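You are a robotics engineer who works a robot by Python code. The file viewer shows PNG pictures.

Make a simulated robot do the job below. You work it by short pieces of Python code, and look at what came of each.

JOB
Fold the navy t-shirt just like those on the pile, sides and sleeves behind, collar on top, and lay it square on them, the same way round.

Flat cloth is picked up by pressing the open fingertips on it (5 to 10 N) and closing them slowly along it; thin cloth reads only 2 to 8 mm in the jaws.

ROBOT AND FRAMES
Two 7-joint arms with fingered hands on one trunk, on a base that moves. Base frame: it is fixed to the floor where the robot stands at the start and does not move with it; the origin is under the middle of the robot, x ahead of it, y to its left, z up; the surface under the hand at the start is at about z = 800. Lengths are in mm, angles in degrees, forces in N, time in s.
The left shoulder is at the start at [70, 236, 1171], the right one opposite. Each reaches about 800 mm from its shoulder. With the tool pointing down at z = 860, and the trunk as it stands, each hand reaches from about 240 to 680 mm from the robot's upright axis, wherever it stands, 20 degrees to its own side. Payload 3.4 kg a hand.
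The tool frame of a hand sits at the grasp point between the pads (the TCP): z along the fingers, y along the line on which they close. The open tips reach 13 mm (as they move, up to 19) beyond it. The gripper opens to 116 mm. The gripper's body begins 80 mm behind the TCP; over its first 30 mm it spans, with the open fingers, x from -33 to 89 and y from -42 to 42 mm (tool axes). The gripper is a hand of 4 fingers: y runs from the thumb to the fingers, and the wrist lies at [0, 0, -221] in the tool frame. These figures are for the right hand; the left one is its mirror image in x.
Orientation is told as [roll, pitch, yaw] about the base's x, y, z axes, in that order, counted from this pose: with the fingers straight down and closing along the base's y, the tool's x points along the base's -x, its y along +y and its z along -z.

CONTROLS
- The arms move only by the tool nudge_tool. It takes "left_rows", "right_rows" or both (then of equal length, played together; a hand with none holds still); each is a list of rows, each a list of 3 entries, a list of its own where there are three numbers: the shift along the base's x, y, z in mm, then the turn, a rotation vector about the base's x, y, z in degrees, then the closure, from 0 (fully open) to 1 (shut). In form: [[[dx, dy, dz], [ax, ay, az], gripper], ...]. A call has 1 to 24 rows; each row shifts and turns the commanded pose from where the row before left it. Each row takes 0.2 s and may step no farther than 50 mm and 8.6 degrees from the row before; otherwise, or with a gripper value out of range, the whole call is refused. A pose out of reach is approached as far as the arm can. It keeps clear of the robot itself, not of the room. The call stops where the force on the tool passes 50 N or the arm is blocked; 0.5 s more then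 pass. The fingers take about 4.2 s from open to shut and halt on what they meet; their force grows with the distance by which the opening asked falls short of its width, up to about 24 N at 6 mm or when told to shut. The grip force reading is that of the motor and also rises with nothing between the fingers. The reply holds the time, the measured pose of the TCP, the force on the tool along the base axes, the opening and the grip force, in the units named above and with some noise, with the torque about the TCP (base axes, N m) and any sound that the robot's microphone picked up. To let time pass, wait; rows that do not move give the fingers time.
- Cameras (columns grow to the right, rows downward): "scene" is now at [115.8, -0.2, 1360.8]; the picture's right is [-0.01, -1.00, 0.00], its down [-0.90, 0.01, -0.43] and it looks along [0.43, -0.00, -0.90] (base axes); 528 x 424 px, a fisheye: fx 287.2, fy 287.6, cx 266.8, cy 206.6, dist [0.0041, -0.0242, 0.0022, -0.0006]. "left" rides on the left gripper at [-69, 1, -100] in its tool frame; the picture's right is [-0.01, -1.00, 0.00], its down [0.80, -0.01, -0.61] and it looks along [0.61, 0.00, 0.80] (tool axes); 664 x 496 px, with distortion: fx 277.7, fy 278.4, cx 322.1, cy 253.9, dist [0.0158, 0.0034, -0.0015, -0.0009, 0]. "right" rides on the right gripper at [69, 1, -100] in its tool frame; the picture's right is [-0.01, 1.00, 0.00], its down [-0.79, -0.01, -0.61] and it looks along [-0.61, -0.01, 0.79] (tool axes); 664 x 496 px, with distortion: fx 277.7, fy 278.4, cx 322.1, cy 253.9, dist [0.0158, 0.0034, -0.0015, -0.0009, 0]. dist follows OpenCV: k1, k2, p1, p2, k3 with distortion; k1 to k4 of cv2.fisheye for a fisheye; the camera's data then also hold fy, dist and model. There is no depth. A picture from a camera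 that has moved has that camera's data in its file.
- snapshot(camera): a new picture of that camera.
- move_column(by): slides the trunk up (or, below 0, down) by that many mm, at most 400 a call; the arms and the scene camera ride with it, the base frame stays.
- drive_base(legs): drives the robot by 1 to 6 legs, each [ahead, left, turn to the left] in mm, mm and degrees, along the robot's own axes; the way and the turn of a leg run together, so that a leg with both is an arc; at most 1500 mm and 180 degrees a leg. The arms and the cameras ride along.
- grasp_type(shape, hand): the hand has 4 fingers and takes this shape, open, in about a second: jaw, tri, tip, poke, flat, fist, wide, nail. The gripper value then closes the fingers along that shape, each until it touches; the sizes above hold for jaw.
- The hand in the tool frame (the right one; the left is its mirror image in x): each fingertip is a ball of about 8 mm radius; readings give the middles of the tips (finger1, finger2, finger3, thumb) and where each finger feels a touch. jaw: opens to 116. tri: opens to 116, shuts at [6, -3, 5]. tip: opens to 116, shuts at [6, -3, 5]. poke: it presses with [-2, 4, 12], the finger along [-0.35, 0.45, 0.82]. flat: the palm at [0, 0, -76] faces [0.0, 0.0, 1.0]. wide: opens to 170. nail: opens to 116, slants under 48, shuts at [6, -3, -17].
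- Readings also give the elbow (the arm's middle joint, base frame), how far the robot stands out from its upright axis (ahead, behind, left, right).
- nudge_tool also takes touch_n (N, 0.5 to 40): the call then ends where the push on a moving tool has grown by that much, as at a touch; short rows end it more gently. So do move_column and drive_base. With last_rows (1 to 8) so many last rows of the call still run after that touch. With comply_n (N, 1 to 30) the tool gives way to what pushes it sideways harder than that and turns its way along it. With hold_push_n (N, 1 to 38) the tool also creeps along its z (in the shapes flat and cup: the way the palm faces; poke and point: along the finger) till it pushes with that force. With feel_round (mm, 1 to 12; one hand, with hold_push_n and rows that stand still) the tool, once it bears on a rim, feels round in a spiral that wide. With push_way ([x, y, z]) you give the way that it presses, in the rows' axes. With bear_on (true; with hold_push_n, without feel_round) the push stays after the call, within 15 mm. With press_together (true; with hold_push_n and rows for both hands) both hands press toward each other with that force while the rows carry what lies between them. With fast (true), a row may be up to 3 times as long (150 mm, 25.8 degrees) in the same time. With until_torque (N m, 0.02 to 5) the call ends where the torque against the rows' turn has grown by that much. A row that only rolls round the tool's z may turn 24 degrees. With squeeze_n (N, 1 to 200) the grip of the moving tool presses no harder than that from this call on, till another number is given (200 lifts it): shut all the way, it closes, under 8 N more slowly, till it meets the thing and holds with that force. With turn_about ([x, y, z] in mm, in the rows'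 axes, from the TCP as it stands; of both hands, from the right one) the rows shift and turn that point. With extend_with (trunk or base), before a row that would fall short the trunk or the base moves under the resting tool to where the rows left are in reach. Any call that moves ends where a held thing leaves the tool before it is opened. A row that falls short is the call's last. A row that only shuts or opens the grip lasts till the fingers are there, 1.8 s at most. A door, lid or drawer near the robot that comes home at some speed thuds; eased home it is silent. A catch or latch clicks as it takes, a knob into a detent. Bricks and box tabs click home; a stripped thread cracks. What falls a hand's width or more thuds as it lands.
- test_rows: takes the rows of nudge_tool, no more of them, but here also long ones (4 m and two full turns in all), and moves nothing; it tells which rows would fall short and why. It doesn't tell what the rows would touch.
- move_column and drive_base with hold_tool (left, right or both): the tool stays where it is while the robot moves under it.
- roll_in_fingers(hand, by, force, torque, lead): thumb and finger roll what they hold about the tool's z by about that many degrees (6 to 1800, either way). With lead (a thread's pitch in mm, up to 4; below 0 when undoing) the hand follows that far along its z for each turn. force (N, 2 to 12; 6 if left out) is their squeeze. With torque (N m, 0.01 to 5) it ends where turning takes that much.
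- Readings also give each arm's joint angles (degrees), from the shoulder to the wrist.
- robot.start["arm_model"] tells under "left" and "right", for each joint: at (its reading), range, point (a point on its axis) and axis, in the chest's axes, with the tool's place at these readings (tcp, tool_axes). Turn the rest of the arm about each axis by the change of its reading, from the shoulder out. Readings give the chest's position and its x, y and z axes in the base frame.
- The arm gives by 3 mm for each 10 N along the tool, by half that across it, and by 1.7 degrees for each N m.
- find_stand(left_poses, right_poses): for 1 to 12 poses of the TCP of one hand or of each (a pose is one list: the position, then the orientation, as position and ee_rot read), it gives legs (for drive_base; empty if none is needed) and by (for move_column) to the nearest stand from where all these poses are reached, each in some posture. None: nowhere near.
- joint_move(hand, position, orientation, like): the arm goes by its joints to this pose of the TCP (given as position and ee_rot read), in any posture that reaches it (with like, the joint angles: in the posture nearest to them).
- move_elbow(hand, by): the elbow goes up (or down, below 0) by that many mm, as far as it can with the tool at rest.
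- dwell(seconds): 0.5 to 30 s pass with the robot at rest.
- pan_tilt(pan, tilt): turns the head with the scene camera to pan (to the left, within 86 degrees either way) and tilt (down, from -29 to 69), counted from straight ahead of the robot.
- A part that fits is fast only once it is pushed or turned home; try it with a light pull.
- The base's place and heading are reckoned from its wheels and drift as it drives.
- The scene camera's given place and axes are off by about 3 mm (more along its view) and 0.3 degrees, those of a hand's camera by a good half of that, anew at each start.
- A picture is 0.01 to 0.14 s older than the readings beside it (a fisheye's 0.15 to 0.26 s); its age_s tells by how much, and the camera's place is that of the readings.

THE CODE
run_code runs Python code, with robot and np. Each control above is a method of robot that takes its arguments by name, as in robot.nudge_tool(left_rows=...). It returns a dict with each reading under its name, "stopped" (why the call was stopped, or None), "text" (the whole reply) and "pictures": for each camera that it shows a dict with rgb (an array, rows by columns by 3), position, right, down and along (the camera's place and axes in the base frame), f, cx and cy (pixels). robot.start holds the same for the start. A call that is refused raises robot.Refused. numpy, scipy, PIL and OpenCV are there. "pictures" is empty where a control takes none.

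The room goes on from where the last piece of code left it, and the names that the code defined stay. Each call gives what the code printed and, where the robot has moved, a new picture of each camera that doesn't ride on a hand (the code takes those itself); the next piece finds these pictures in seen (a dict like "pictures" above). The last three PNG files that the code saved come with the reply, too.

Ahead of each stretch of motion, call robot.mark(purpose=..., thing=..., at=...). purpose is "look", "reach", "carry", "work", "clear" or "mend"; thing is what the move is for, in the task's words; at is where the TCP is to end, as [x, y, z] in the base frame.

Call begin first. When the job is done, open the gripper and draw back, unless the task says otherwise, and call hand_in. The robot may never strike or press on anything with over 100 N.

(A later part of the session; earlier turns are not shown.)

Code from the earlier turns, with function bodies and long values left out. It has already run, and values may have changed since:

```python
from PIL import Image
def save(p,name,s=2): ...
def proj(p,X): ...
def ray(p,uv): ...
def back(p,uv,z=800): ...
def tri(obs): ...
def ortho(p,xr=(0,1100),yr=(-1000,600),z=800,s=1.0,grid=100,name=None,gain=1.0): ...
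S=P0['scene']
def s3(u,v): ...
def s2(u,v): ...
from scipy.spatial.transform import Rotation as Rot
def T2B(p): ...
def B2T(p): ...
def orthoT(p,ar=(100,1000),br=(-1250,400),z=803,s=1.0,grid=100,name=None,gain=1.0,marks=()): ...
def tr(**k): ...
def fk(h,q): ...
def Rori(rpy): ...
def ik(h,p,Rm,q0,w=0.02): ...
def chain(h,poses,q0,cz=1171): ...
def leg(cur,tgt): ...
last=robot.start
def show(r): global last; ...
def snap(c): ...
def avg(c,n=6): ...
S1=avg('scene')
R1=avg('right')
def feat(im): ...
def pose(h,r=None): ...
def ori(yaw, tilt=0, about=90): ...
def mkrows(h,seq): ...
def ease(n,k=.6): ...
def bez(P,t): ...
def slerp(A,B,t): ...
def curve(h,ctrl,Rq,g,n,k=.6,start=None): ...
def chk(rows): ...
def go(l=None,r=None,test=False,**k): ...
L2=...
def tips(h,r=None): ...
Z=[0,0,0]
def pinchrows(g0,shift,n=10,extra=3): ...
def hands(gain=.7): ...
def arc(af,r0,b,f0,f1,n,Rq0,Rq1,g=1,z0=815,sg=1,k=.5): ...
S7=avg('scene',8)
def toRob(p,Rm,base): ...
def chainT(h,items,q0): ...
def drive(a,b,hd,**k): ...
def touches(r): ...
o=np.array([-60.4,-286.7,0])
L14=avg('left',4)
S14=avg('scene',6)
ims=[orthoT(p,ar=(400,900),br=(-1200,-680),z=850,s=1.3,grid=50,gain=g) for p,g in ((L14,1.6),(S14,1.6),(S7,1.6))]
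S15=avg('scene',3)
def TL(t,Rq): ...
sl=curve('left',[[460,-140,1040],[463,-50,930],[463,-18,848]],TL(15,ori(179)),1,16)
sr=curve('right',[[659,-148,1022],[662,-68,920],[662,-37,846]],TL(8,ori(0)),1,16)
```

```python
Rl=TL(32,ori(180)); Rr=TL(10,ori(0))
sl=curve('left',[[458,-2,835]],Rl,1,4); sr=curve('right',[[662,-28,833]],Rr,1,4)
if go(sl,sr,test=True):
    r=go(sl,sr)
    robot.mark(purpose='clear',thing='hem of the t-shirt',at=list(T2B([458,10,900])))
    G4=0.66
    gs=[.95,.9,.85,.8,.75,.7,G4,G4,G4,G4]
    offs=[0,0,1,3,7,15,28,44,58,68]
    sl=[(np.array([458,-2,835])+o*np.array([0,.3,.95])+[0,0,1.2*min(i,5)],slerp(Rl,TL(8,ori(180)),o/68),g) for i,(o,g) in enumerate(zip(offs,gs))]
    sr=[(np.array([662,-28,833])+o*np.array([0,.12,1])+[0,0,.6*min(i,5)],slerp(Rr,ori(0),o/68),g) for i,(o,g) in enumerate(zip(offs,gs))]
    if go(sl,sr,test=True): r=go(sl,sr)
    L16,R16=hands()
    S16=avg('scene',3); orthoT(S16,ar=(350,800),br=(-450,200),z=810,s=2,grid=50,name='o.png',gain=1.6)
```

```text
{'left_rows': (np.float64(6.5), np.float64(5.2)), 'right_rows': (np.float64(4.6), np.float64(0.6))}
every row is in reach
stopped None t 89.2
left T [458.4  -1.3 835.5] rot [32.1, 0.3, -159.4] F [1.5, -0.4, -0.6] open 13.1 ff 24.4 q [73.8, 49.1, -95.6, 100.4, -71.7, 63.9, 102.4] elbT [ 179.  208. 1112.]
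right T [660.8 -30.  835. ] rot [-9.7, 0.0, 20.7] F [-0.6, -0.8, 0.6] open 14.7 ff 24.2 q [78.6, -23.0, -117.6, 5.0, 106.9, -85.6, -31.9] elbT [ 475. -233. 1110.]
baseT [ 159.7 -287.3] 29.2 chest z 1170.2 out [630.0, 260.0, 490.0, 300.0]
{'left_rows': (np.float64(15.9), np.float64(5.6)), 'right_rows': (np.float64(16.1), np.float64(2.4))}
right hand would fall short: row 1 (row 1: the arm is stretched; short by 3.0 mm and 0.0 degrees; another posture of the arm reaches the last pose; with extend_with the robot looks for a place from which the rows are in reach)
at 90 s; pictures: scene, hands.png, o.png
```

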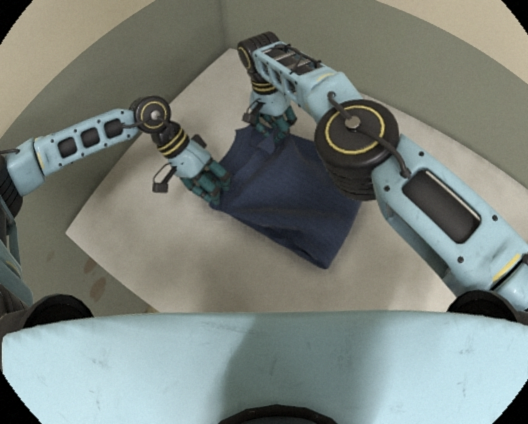

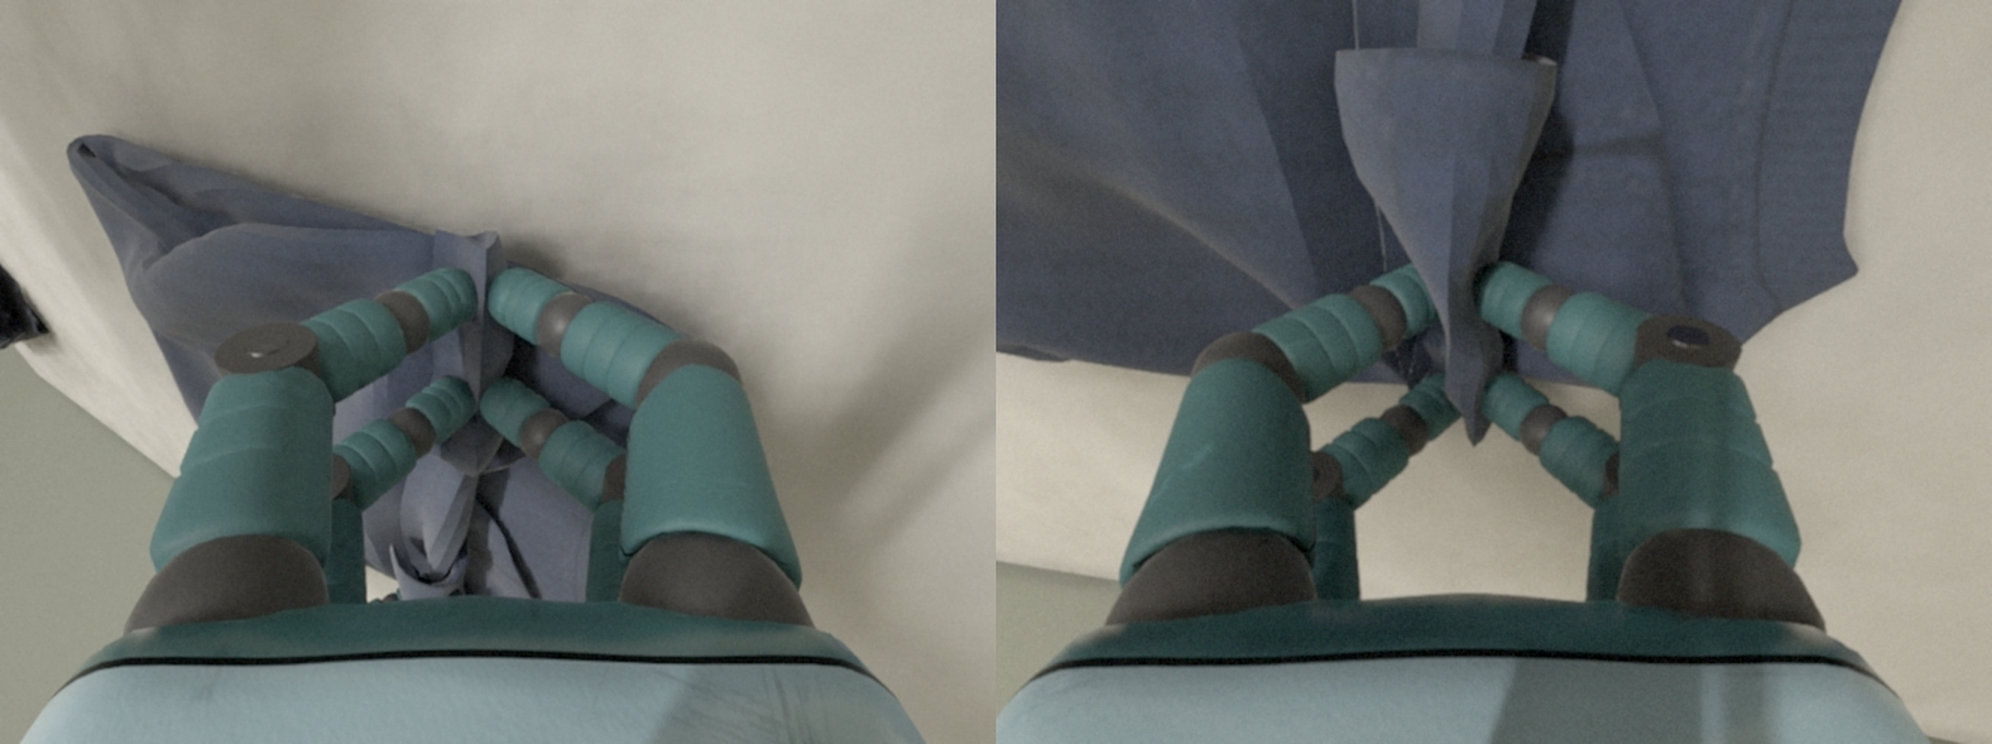

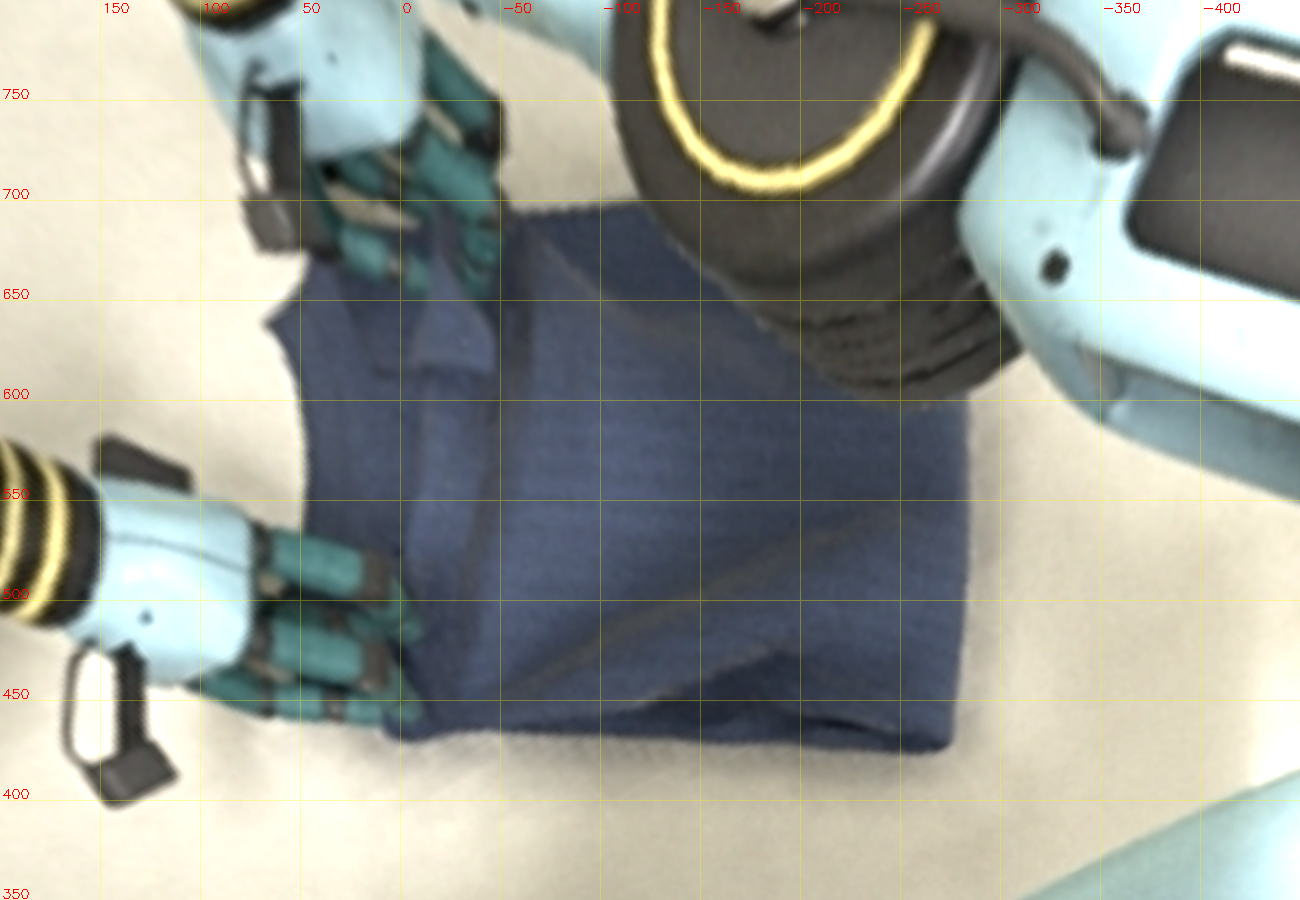

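```python
pr,Rr=pose('right'); pl,Rl=pose('left')
sl=[(pl+o*np.array([0,.3,.95])+[0,0,1.2*min(i,5)],slerp(Rl,TL(8,ori(180)),o/68),g) for i,(o,g) in enumerate(zip(offs,gs))]
sr=[(pr+o*np.array([0,.1,1])+[0,0,.6*min(i,5)],slerp(Rr,ori(0),o/68),g) for i,(o,g) in enumerate(zip(offs,gs))]
if go(sl,sr,test=True): r=go(sl,sr)
L16,R16=hands()
S16=avg('scene',3); orthoT(S16,ar=(350,800),br=(-450,200),z=810,s=2,grid=50,name='o.png',gain=1.6);
```

```text
{'left_rows': (np.float64(15.9), np.float64(5.7)), 'right_rows': (np.float64(16.1), np.float64(2.3))}
every row is in reach
stopped None t 92.6
left T [458.5  19.2 906. ] rot [8.1, 0.0, -159.2] F [0.1, -0.1, -0.8] open 39.7 ff 0.1 q [91.5, 46.1, -99.3, 112.9, -85.9, 77.1, 126.7] elbT [ 200.  208. 1170.]
right T [660.1 -24.3 906.6] rot [-0.3, 0.1, 20.4] F [-0.1, -0.1, -0.7] open 39.0 ff 0.0 q [94.5, 2.1, -108.0, 52.4, 104.5, -78.9, -12.3] elbT [ 565. -312. 1182.]
baseT [ 159.7 -287.3] 29.2 chest z 1169.1 out [620.0, 260.0, 480.0, 300.0]
at 93 s; pictures: scene, hands.png, o.png
```

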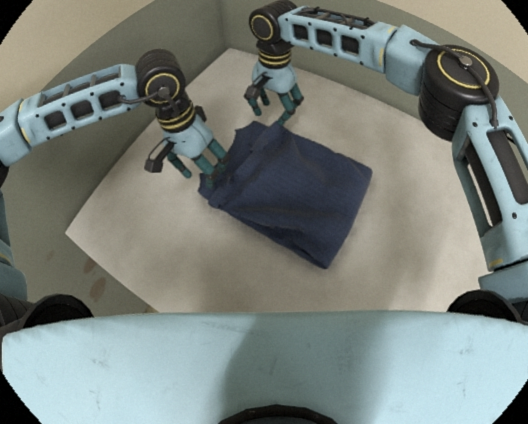

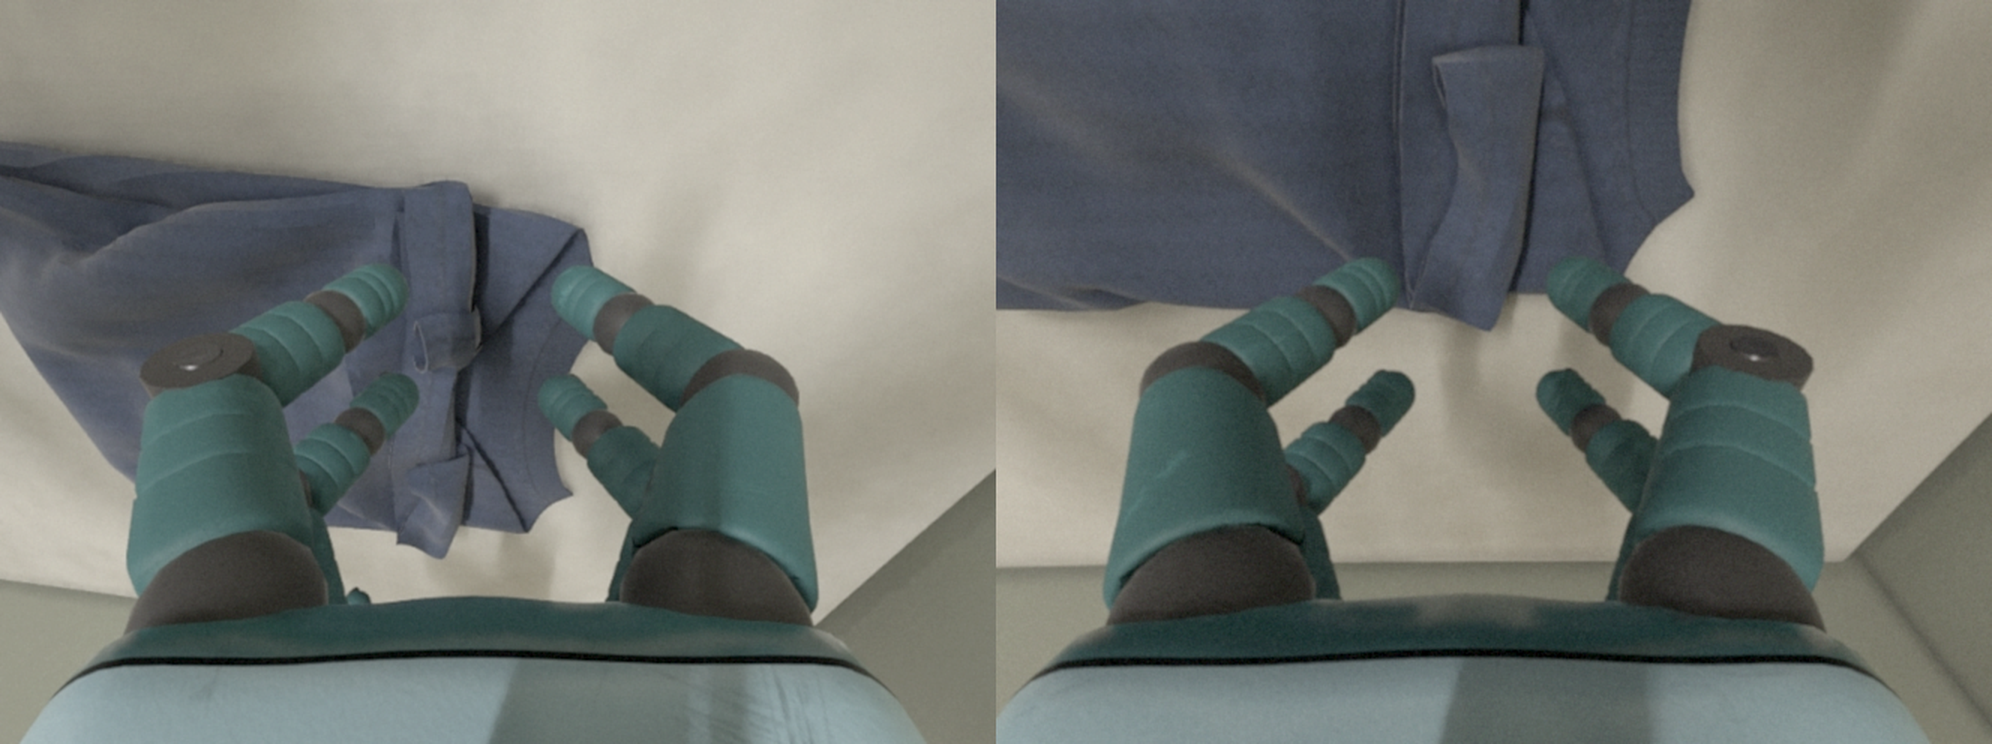

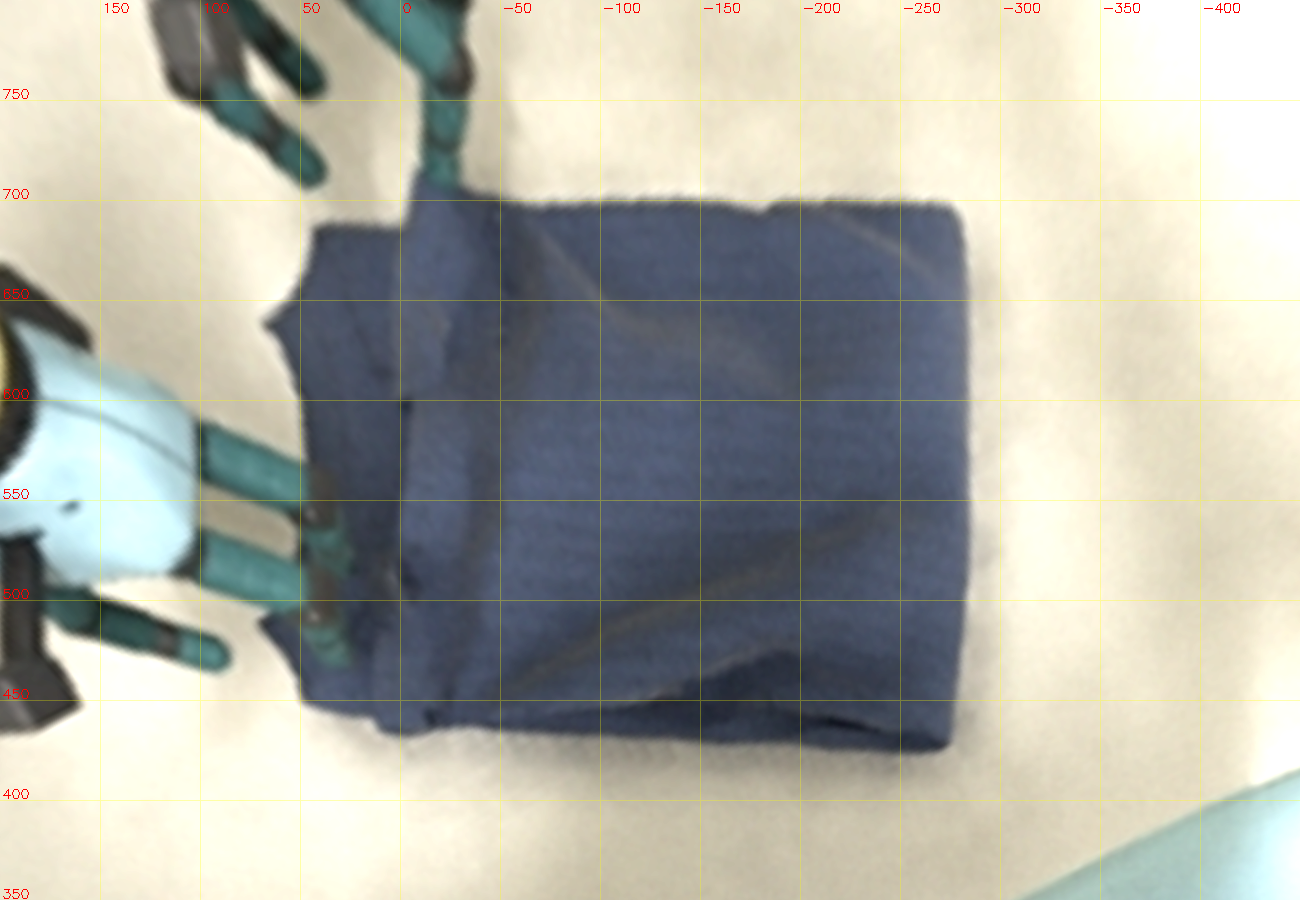

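```python
def u(deg): return np.array([np.cos(np.radians(deg)),np.sin(np.radians(deg)),0])
def pair(mid,rot,tilt,half=100):
    # rot: turn of the pair from the pick (left hand at -a). tilt + : wrists lean to the leading (hem) side, +b at the pick
    Rz=Rot.from_euler('z',rot,degrees=True).as_matrix(); mid=np.array(mid,float)
    return (mid+Rz@[-half,0,0],Rz@TL(tilt,ori(180))),(mid+Rz@[half,0,0],Rz@TL(tilt,ori(0)))
Bn=(160,-287,29); P2=(165,-800,-40); P0=(65,-571,-40)
cdir=u(114); COL=np.array([546,-752,0.])
def atx(x,z): return COL-cdir*x+[0,0,z]
def relT(p,B): return np.array([B[0],B[1],0])+Rot.from_euler('z',B[2],degrees=True).apply(p)
plan=[([563,-270,860],0,-8,Bn),([563,-270,818],0,-8,Bn),([563,-240,950],0,0,Bn),([560,-170,1100],0,0,Bn),([545,-120,1190],0,0,Bn),([480,-20,1195],-30,5,Bn),([400,50,1195],-60,15,Bn),(relT([317,256,1195],Bn),-87,20,Bn),
 (atx(-188,1195),-156,20,P0),(atx(-118,1110),-156,20,P0),(atx(132,1110),-156,20,P2),(atx(250,990),-156,12,P2),(atx(347,880),-156,6,P2)]
chainT('left',[(*pair(m,ro,ti)[0],B,1170) for m,ro,ti,B in plan],last['left_joint angles'])
chainT('right',[(*pair(m,ro,ti)[1],B,1170) for m,ro,ti,B in plan],last['right_joint angles']);
```

```text
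l [ 463 -270  860] (160, -287, 29) 1170 [  86  -17 -104   91  -95   85  169] err 0.0 d 447 elb [ 379  -16 1148]
l [ 463 -270  818] (160, -287, 29) 1170 [  82  -18 -109   87  -98   81  169] err 0.0 d 457 elb [ 378  -23 1128]
l [ 463 -240  950] (160, -287, 29) 1170 [ 92  -3 -91 103 -88  88 167] err 0.0 d 405 elb [ 365   48 1181]
l [ 460 -170 1100] (160, -287, 29) 1170 [103   9 -75 103 -72 103 159] err 0.0 d 403 elb [ 331   95 1243]
l [ 445 -120 1190] (160, -287, 29) 1170 [112  15 -67  98 -63 113 154] err 0.0 d 422 elb [ 300  114 1281]
l [ 393   30 1195] (160, -287, 29) 1170 [120  47 -80 105 -54 113 101] err 0.0 d 396 elb [ 175  196 1279]
l [ 350  137 1195] (160, -287, 29) 1170 [ 152   50 -129   95  -43  113   39] err 0.0 d 433 elb [ 104  175 1333]
l [ 308  190 1195] (160, -287, 29) 1170 [ 163   48 -145   97  -49  113    2] err 15.0 d 426 elb [  81  160 1350]
l [ 561 -540 1195] (65, -571, -40) 1170 [ 164   48 -145   97  -49  113    2] err 14.0 d 425 elb [ 453 -338 1351]
l [ 589 -604 1110] (65, -571, -40) 1170 [ 146   40 -144   90  -49  102    1] err 0.0 d 448 elb [ 483 -402 1342]
l [ 691 -832 1110] (165, -800, -40) 1170 [ 146   40 -144   90  -49  102    1] err 0.0 d 449 elb [ 583 -631 1341]
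l [ 739 -940  990] (165, -800, -40) 1170 [ 122   27 -140   71  -50   83   -1] err 0.0 d 502 elb [ 612 -726 1286]
l [  778 -1028   880] (165, -800, -40) 1170 [  94    8 -137   30  -48   79  -13] err 0.0 d 572 elb [ 593 -826 1170]
r [ 663 -270  860] (160, -287, 29) 1170 [  98   60 -116  111   88  -63  -11] err 0.0 d 375 elb [ 584 -578 1180]
r [ 663 -270  818] (160, -287, 29) 1170 [  93   57 -118  108   85  -58  -10] err 0.0 d 387 elb [ 589 -567 1166]
r [ 663 -240  950] (160, -287, 29) 1170 [ 107   50 -110  106   99  -80   -7] err 0.0 d 394 elb [ 596 -534 1218]
r [ 660 -170 1100] (160, -287, 29) 1170 [ 117   33 -100   86  112  -96   -9] err 0.0 d 460 elb [ 589 -463 1277]
r [ 645 -120 1190] (160, -287, 29) 1170 [ 122   17  -96   65  117 -106  -12] err 0.0 d 519 elb [ 562 -396 1313]
r [ 567  -70 1195] (160, -287, 29) 1170 [ 126    4  -98   58  126 -108   26] err 0.0 d 532 elb [ 528 -341 1328]
r [ 450  -37 1195] (160, -287, 29) 1170 [ 128   -7  -98   56  143 -107   66] err 0.0 d 537 elb [ 492 -303 1333]
r [ 318   -9 1195] (160, -287, 29) 1170 [135 -11 -96  67 156 -90 104] err 0.0 d 514 elb [ 460 -299 1356]
r [ 378 -621 1195] (65, -571, -40) 1170 [135 -10 -96  68 156 -90 104] err 0.0 d 511 elb [ 159 -858 1357]
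r [ 407 -685 1110] (65, -571, -40) 1170 [ 126   -5 -105   74  150  -83   97] err 0.0 d 495 elb [ 170 -900 1325]
r [ 508 -913 1110] (165, -800, -40) 1170 [ 126   -5 -105   74  150  -83   97] err 0.0 d 497 elb [  271 -1127  1324]
r [  556 -1021   990] (165, -800, -40) 1170 [ 114   -5 -118   68  138  -76   84] err 0.0 d 511 elb [  290 -1151  1271]
r [  596 -1110   880] (165, -800, -40) 1170 [  98  -10 -127   46  130  -72   71] err 0.0 d 553 elb [  314 -1144  1191]
at 93 s; pictures: none, as the robot has not moved
```

```python
robot.mark(purpose='reach',thing='folded end of the t-shirt',at=list(T2B([463,-266,820])))
Rl=TL(-8,ori(178)); Rr=TL(-8,ori(0))
sl=curve('left',[[462,-150,915],[463,-270,905],[463,-268,855]],Rl,G4,12); sr=curve('right',[[662,-170,915],[663,-274,905],[663,-272,855]],Rr,G4,12)
if go(sl,sr,test=True):
    r=go(sl,sr); L17,R17=hands()
    a=orthoT(L17,ar=(390,560),br=(-350,-180),z=812,s=4,grid=20,gain=1.8,marks=tips('left')); b=orthoT(R17,ar=(580,750),br=(-350,-180),z=812,s=4,grid=20,gain=1.8,marks=tips('right'))
    Image.fromarray(np.hstack([a,b])).save('o.png'); print(np.round(tips('left'),1),np.round(tips('right'),1))
```

```text
{'left_rows': (np.float64(40.3), np.float64(1.7)), 'right_rows': (np.float64(34.8), np.float64(0.9))}
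every row is in reach
stopped None t 96.1
left T [ 462.7 -268.6  854.6] rot [-7.9, -0.7, -161.6] F [-0.3, -0.2, 0.5] open 39.7 ff 0.1 q [87.6, -16.6, -105.1, 91.0, -93.9, 83.4, 166.9] elbT [ 376.  -16. 1151.]
right T [ 663.2 -271.9  854.7] rot [7.9, 0.2, 20.6] F [0.5, -0.6, 0.0] open 39.0 ff 0.0 q [99.9, 59.5, -118.7, 111.1, 88.9, -61.7, -10.4] elbT [ 583. -577. 1183.]
baseT [ 159.7 -287.3] 29.2 chest z 1169.3 out [500.0, 260.0, 300.0, 530.0]
[[ 442.8 -293.8  846.7]
 [ 480.3 -296.3  845.8]
 [ 482.3 -242.   854.1]
 [ 444.5 -239.9  854. ]] [[ 644.  -243.4  853.9]
 [ 681.7 -243.   854. ]
 [ 682.8 -297.9  846.3]
 [ 644.6 -299.1  846. ]]
at 96 s; pictures: scene, hands.png, o.png
```

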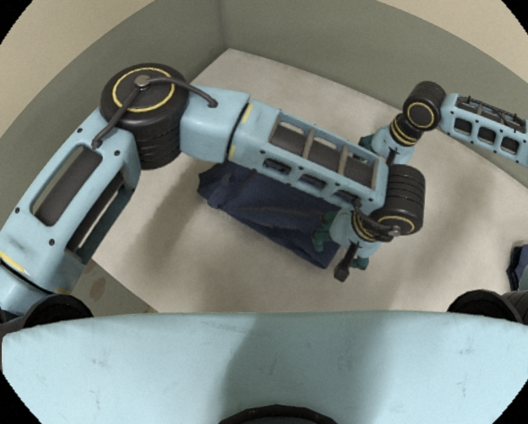

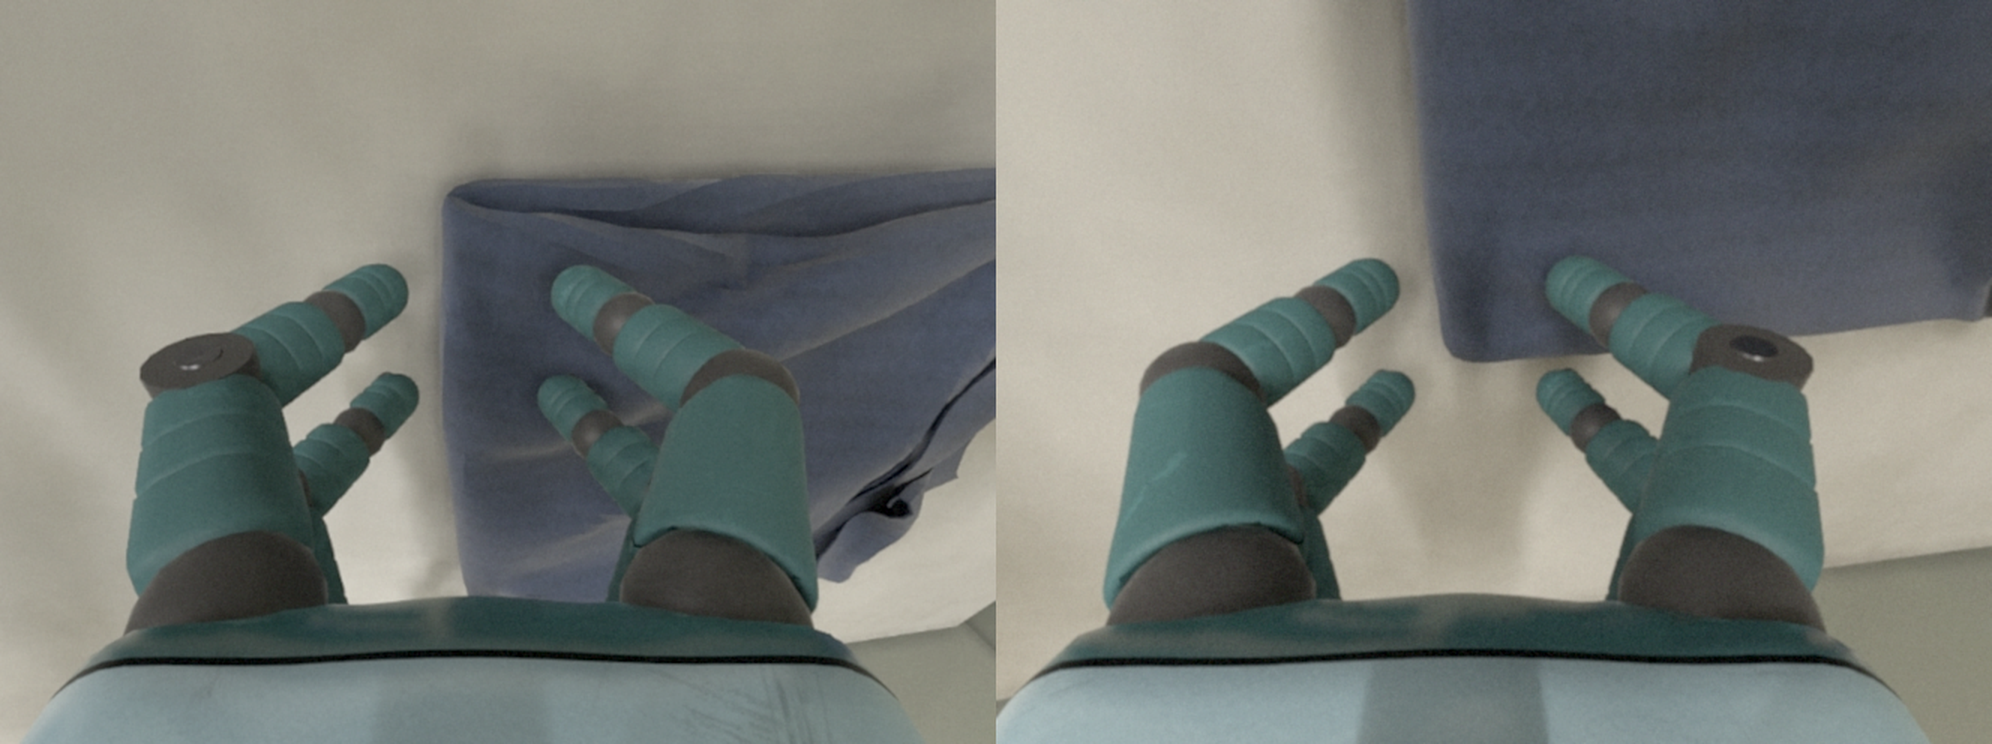

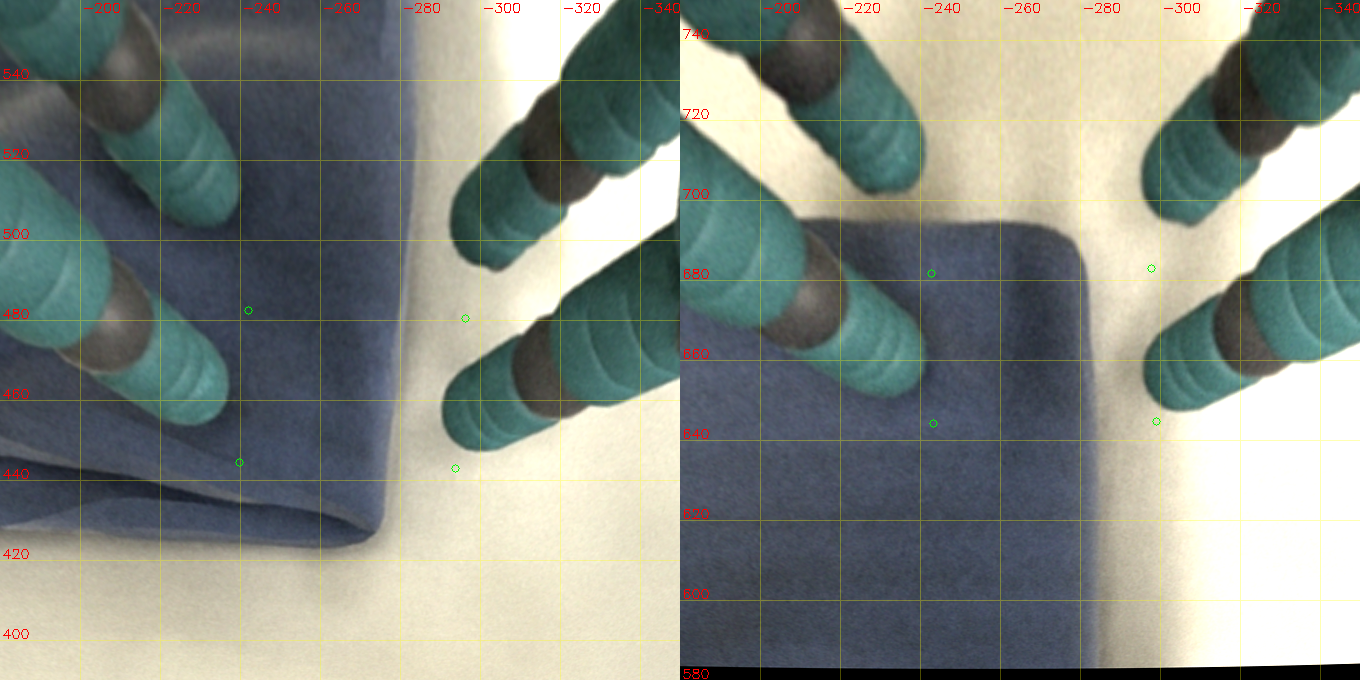

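```python
Rl=TL(-9,ori(178)); Rr=TL(-9,ori(0))
sl=curve('left',[[465,-264,826]],Rl,G4,4); sr=curve('right',[[657,-268,826]],Rr,G4,4)
if go(sl+[([465,-263,812],Rl,G4)],sr+[([657,-267,812],Rr,G4)],test=True):
    r=go(sl,sr,touch_n=8)
    rows=[[Z,Z,G4]]*8
    r=robot.nudge_tool(left_rows=rows,right_rows=rows,hold_push_n=8); show(r); print(np.round(tips('left'),1),np.round(tips('right'),1)); print(r['left_wrist_torque'],r['right_wrist_torque'])
    hands()
```

```text
{'left_rows': (np.float64(14.0), np.float64(0.4)), 'right_rows': (np.float64(14.0), np.float64(0.3))}
every row is in reach
stopped None t 97.7
left T [ 464.8 -263.3  826.5] rot [-8.9, -0.2, -161.1] F [-0.5, -0.6, 0.5] open 39.7 ff 0.1 q [85.4, -17.4, -108.9, 88.9, -96.3, 81.2, 167.2] elbT [ 376.  -21. 1140.]
right T [ 656.9 -268.2  826. ] rot [9.3, -0.1, 20.6] F [0.4, -0.3, 0.7] open 39.0 ff 0.0 q [95.9, 58.7, -119.6, 110.7, 85.3, -56.8, -8.8] elbT [ 586. -573. 1172.]
baseT [ 159.7 -287.3] 29.2 chest z 1169.3 out [500.0, 260.0, 300.0, 530.0]
stopped None t 99.9
left T [ 464.8 -262.5  818.4] rot [-8.8, -0.1, -161.1] F [0.8, -0.7, 8.7] open 39.4 ff 0.1 q [84.5, -17.5, -109.9, 88.2, -97.0, 80.2, 166.9] elbT [ 375.  -20. 1135.]
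right T [ 656.9 -266.9  818.1] rot [9.2, 0.0, 20.6] F [0.2, -2.2, 7.5] open 39.4 ff 0.1 q [94.6, 57.6, -119.6, 109.3, 84.9, -55.9, -8.9] elbT [ 588. -568. 1169.]
baseT [ 159.7 -287.3] 29.2 chest z 1169.4 out [500.0, 260.0, 300.0, 530.0]
[[ 444.5 -288.4  810.2]
 [ 482.9 -290.   810.1]
 [ 485.1 -235.8  817.5]
 [ 446.4 -234.   818. ]] [[ 637.7 -238.4  817.9]
 [ 675.4 -237.9  818.1]
 [ 676.5 -292.7  809.2]
 [ 638.3 -293.8  808.8]]
[-0.04, -0.06, 0.05] [-0.03, 0.06, 0.02]
at 100 s; pictures: scene, hands.png
```

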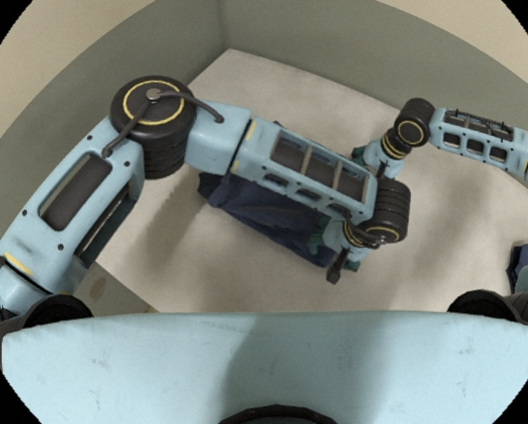

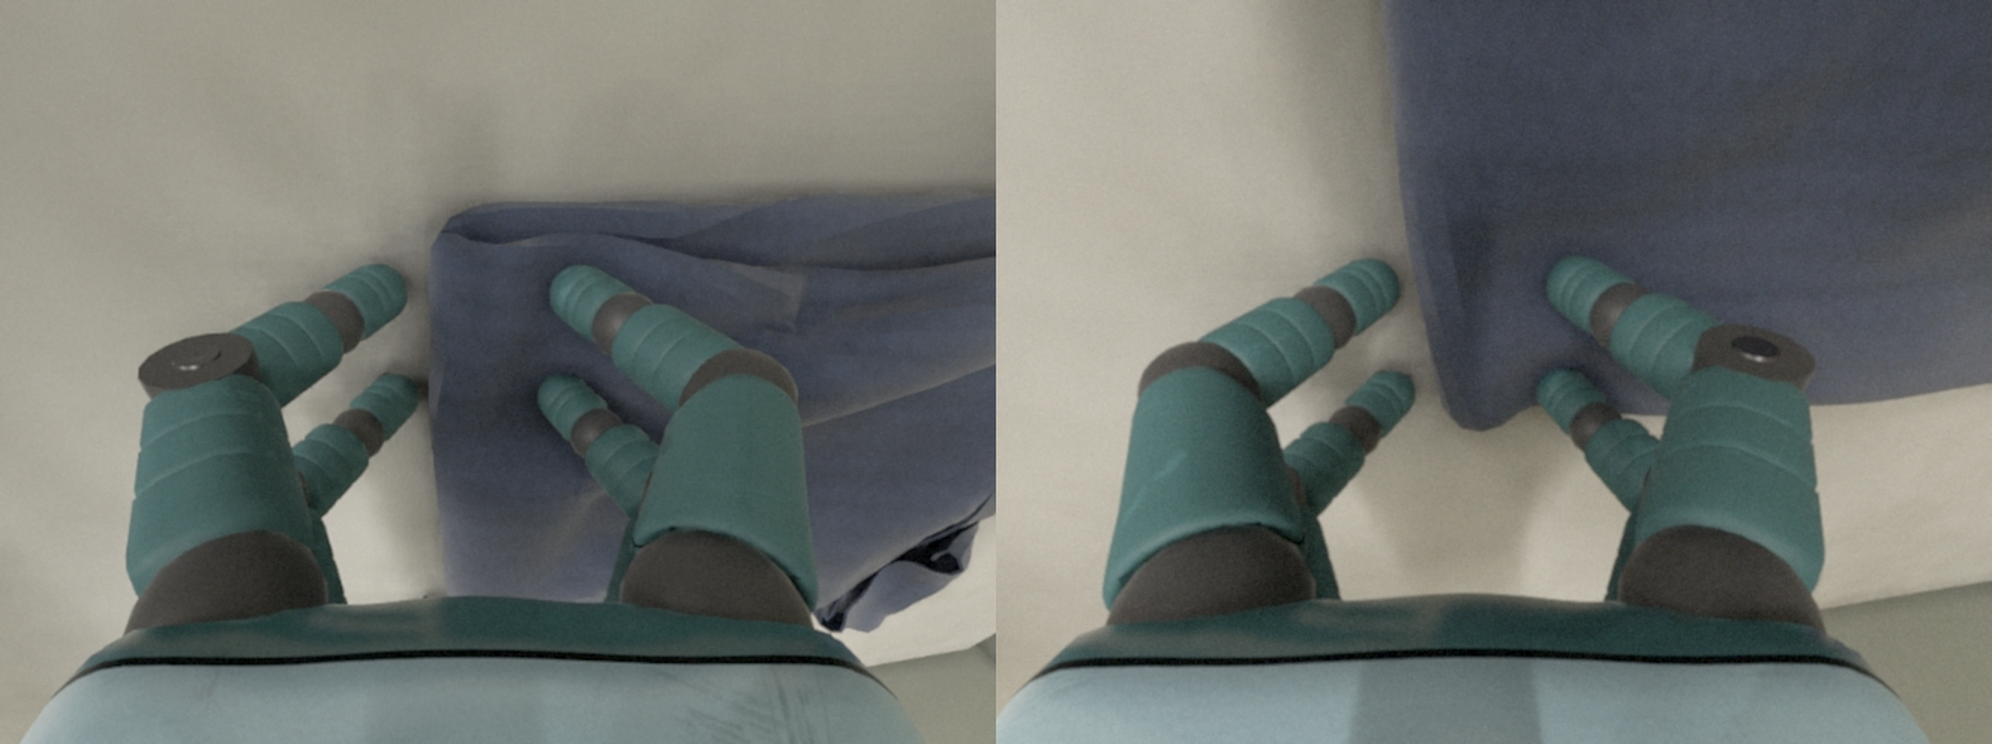

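```python
robot.mark(purpose='work',thing='pinch the folded end of the t-shirt',at=list(T2B([465,-254,818])))
r=robot.nudge_tool(left_rows=pinchrows(G4,[0,9,0],9),right_rows=pinchrows(G4,[0,9,0],9),hold_push_n=8); show(r); print(r['left_fingertips'],r['right_fingertips']); print(np.round(tips('left'),1),np.round(tips('right'),1))
L18,R18=hands(.6)
S18=avg('scene',3); orthoT(S18,ar=(350,800),br=(-450,200),z=810,s=2,grid=50,name='o.png',gain=1.6);
```

```text
stopped None t 104.8
left T [ 463.9 -253.8  817.2] rot [-9.1, 0.0, -161.2] F [1.1, -1.7, 7.3] open 17.0 ff 23.8 q [84.9, -16.1, -110.3, 89.6, -97.4, 80.0, 166.9] elbT [ 374.  -14. 1137.]
right T [ 656.  -256.8  818.3] rot [9.5, -0.1, 20.6] F [-0.9, -1.8, 8.5] open 16.0 ff 24.1 q [94.0, 55.9, -118.8, 108.4, 85.0, -55.7, -8.0] elbT [ 591. -561. 1168.]
baseT [ 159.7 -287.3] 29.2 chest z 1169.3 out [500.0, 260.0, 300.0, 520.0]
[[-19.1, 7.7, 0.8], [18.3, 8.7, 0.7], [18.9, -10.1, 2.0], [-17.5, -12.8, 2.2]] [[19.3, 8.5, 0.7], [-18.8, 9.3, 1.9], [-19.2, -9.1, 2.7], [19.7, -10.3, 0.8]]
[[ 444.5 -260.7  815.2]
 [ 481.9 -262.9  815.1]
 [ 483.1 -244.1  816.8]
 [ 446.8 -240.3  817.1]] [[ 636.7 -248.3  819. ]
 [ 674.8 -247.3  818. ]
 [ 675.2 -265.4  814.2]
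 [ 636.3 -266.9  815.8]]
at 105 s; pictures: scene, hands.png, o.png
```

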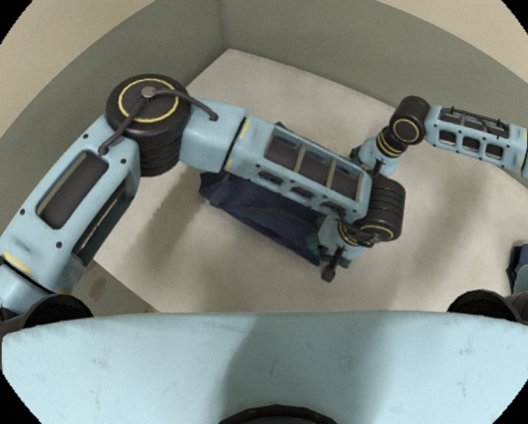

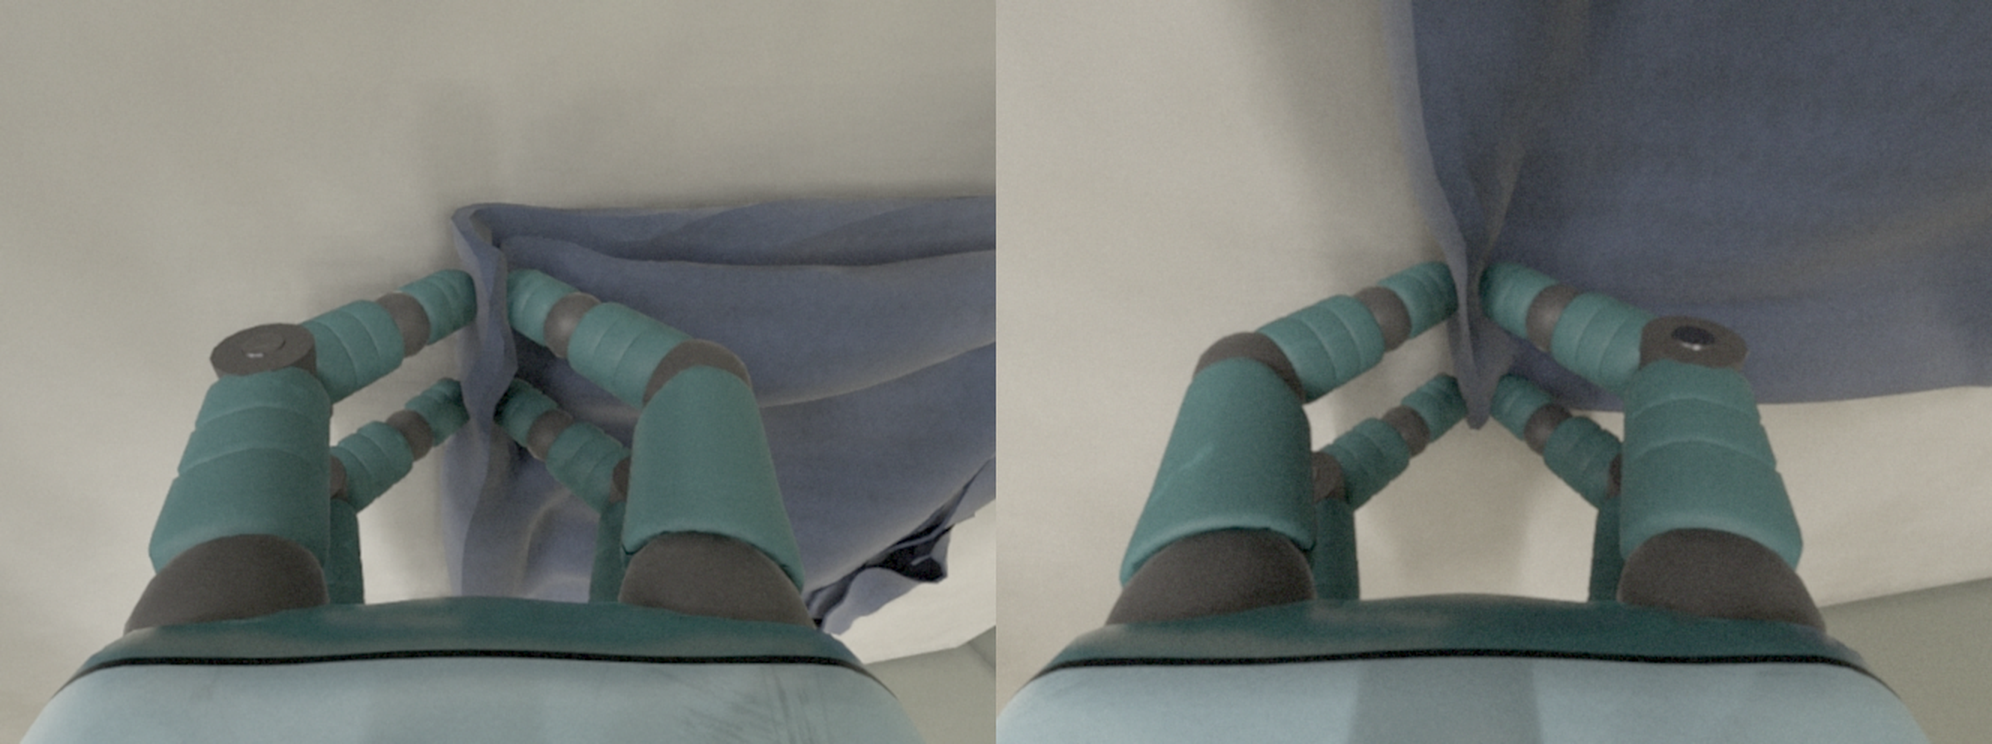

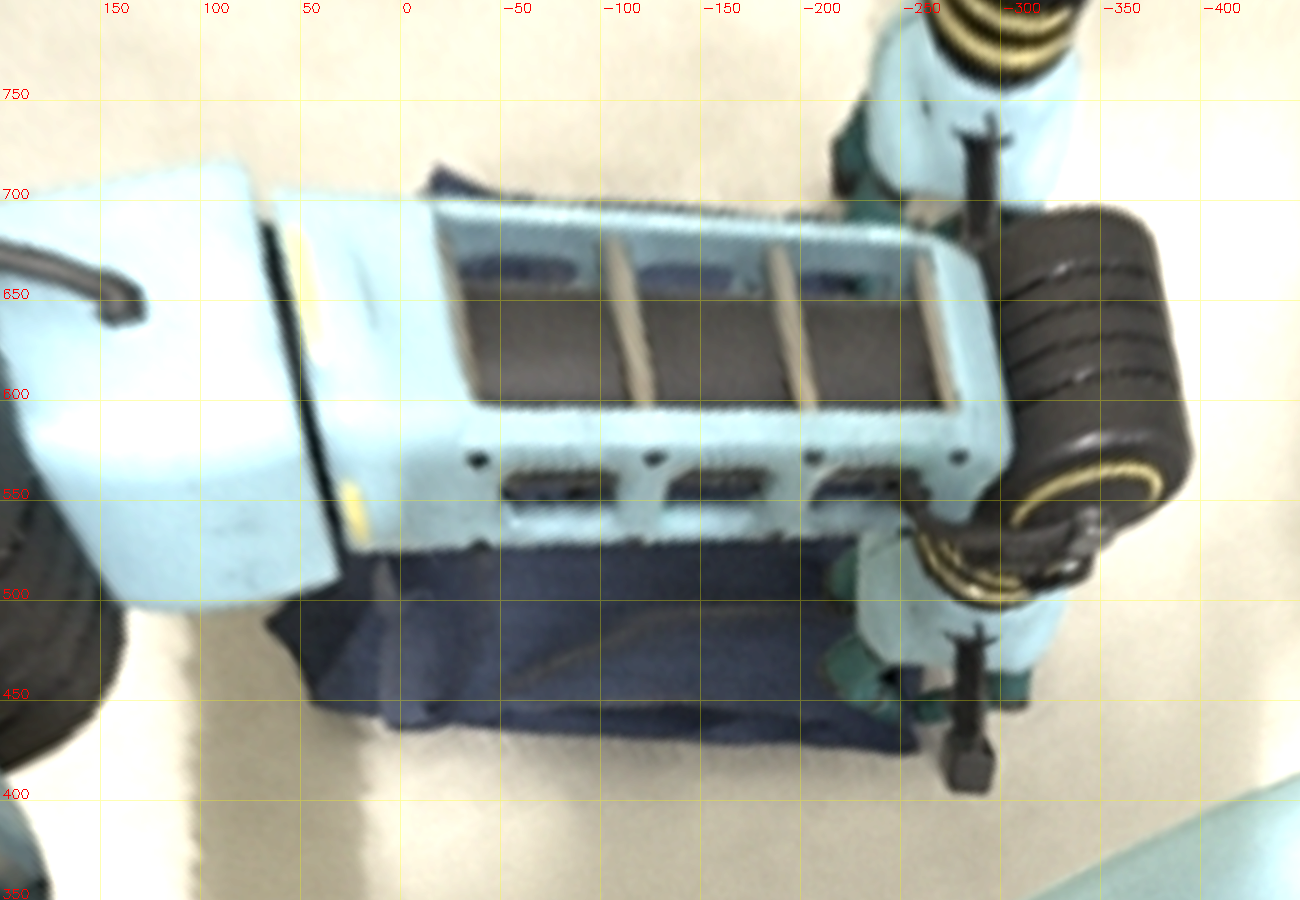

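```python
HALF=97.5
def pair(mid,rot,tilt,half=HALF,ly=178):
    Rz=Rot.from_euler('z',rot,degrees=True).as_matrix(); mid=np.array(mid,float)
    return (mid+Rz@[-half,0,0],Rz@TL(tilt,ori(ly))),(mid+Rz@[half,0,0],Rz@TL(tilt,ori(0)))
def pairseq(ctrl,rots,tilts,n,k=.6,g=1):
    sl=[];sr=[]
    for t in ease(n,k):
        a,b=pair(bez(ctrl,t),float(bez(rots,t)),float(bez(tilts,t))); sl.append((*a,g)); sr.append((*b,g))
    return sl,sr
sl,sr=pairseq([[560,-255.3,818],[560,-250,920],[560,-205,1030]],[-0.9,-0.9],[-9,0],12)
if go(sl,sr,test=True):
    robot.mark(purpose='carry',thing='folded navy t-shirt to the pile',at=list(T2B([778,-1028,880])))
    r=go(sl,sr); print(r['left_fingertips'],r['right_fingertips']); hands(.6); save(avg('scene',3),'scene.png',3)
```

```text
{'left_rows': (np.float64(23.7), np.float64(1.2)), 'right_rows': (np.float64(23.7), np.float64(1.3))}
every row is in reach
stopped None t 108.1
left T [ 463.4 -202.6 1027.3] rot [0.0, -0.2, -162.2] F [-0.2, 0.2, -1.0] open 16.6 ff 23.9 q [100.7, 4.5, -84.0, 105.2, -77.8, 93.7, 159.6] elbT [ 342.   77. 1224.]
right T [ 657.8 -207.5 1026.5] rot [-0.1, 0.0, 19.7] F [-0.3, -0.8, -0.4] open 14.1 ff 24.1 q [114.0, 43.0, -105.8, 100.1, 107.0, -88.0, -5.4] elbT [ 594. -506. 1252.]
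baseT [ 159.7 -287.3] 29.2 chest z 1169.9 out [530.0, 260.0, 300.0, 480.0]
[[-19.1, 7.7, 0.8], [18.6, 8.6, 2.3], [18.9, -10.1, 2.0], [-17.5, -12.8, 2.2]] [[18.7, 8.2, 2.5], [-18.8, 9.3, 1.9], [-19.2, -9.1, 2.7], [18.5, -9.6, 1.9]]
at 109 s; pictures: scene, hands.png, scene.png
```

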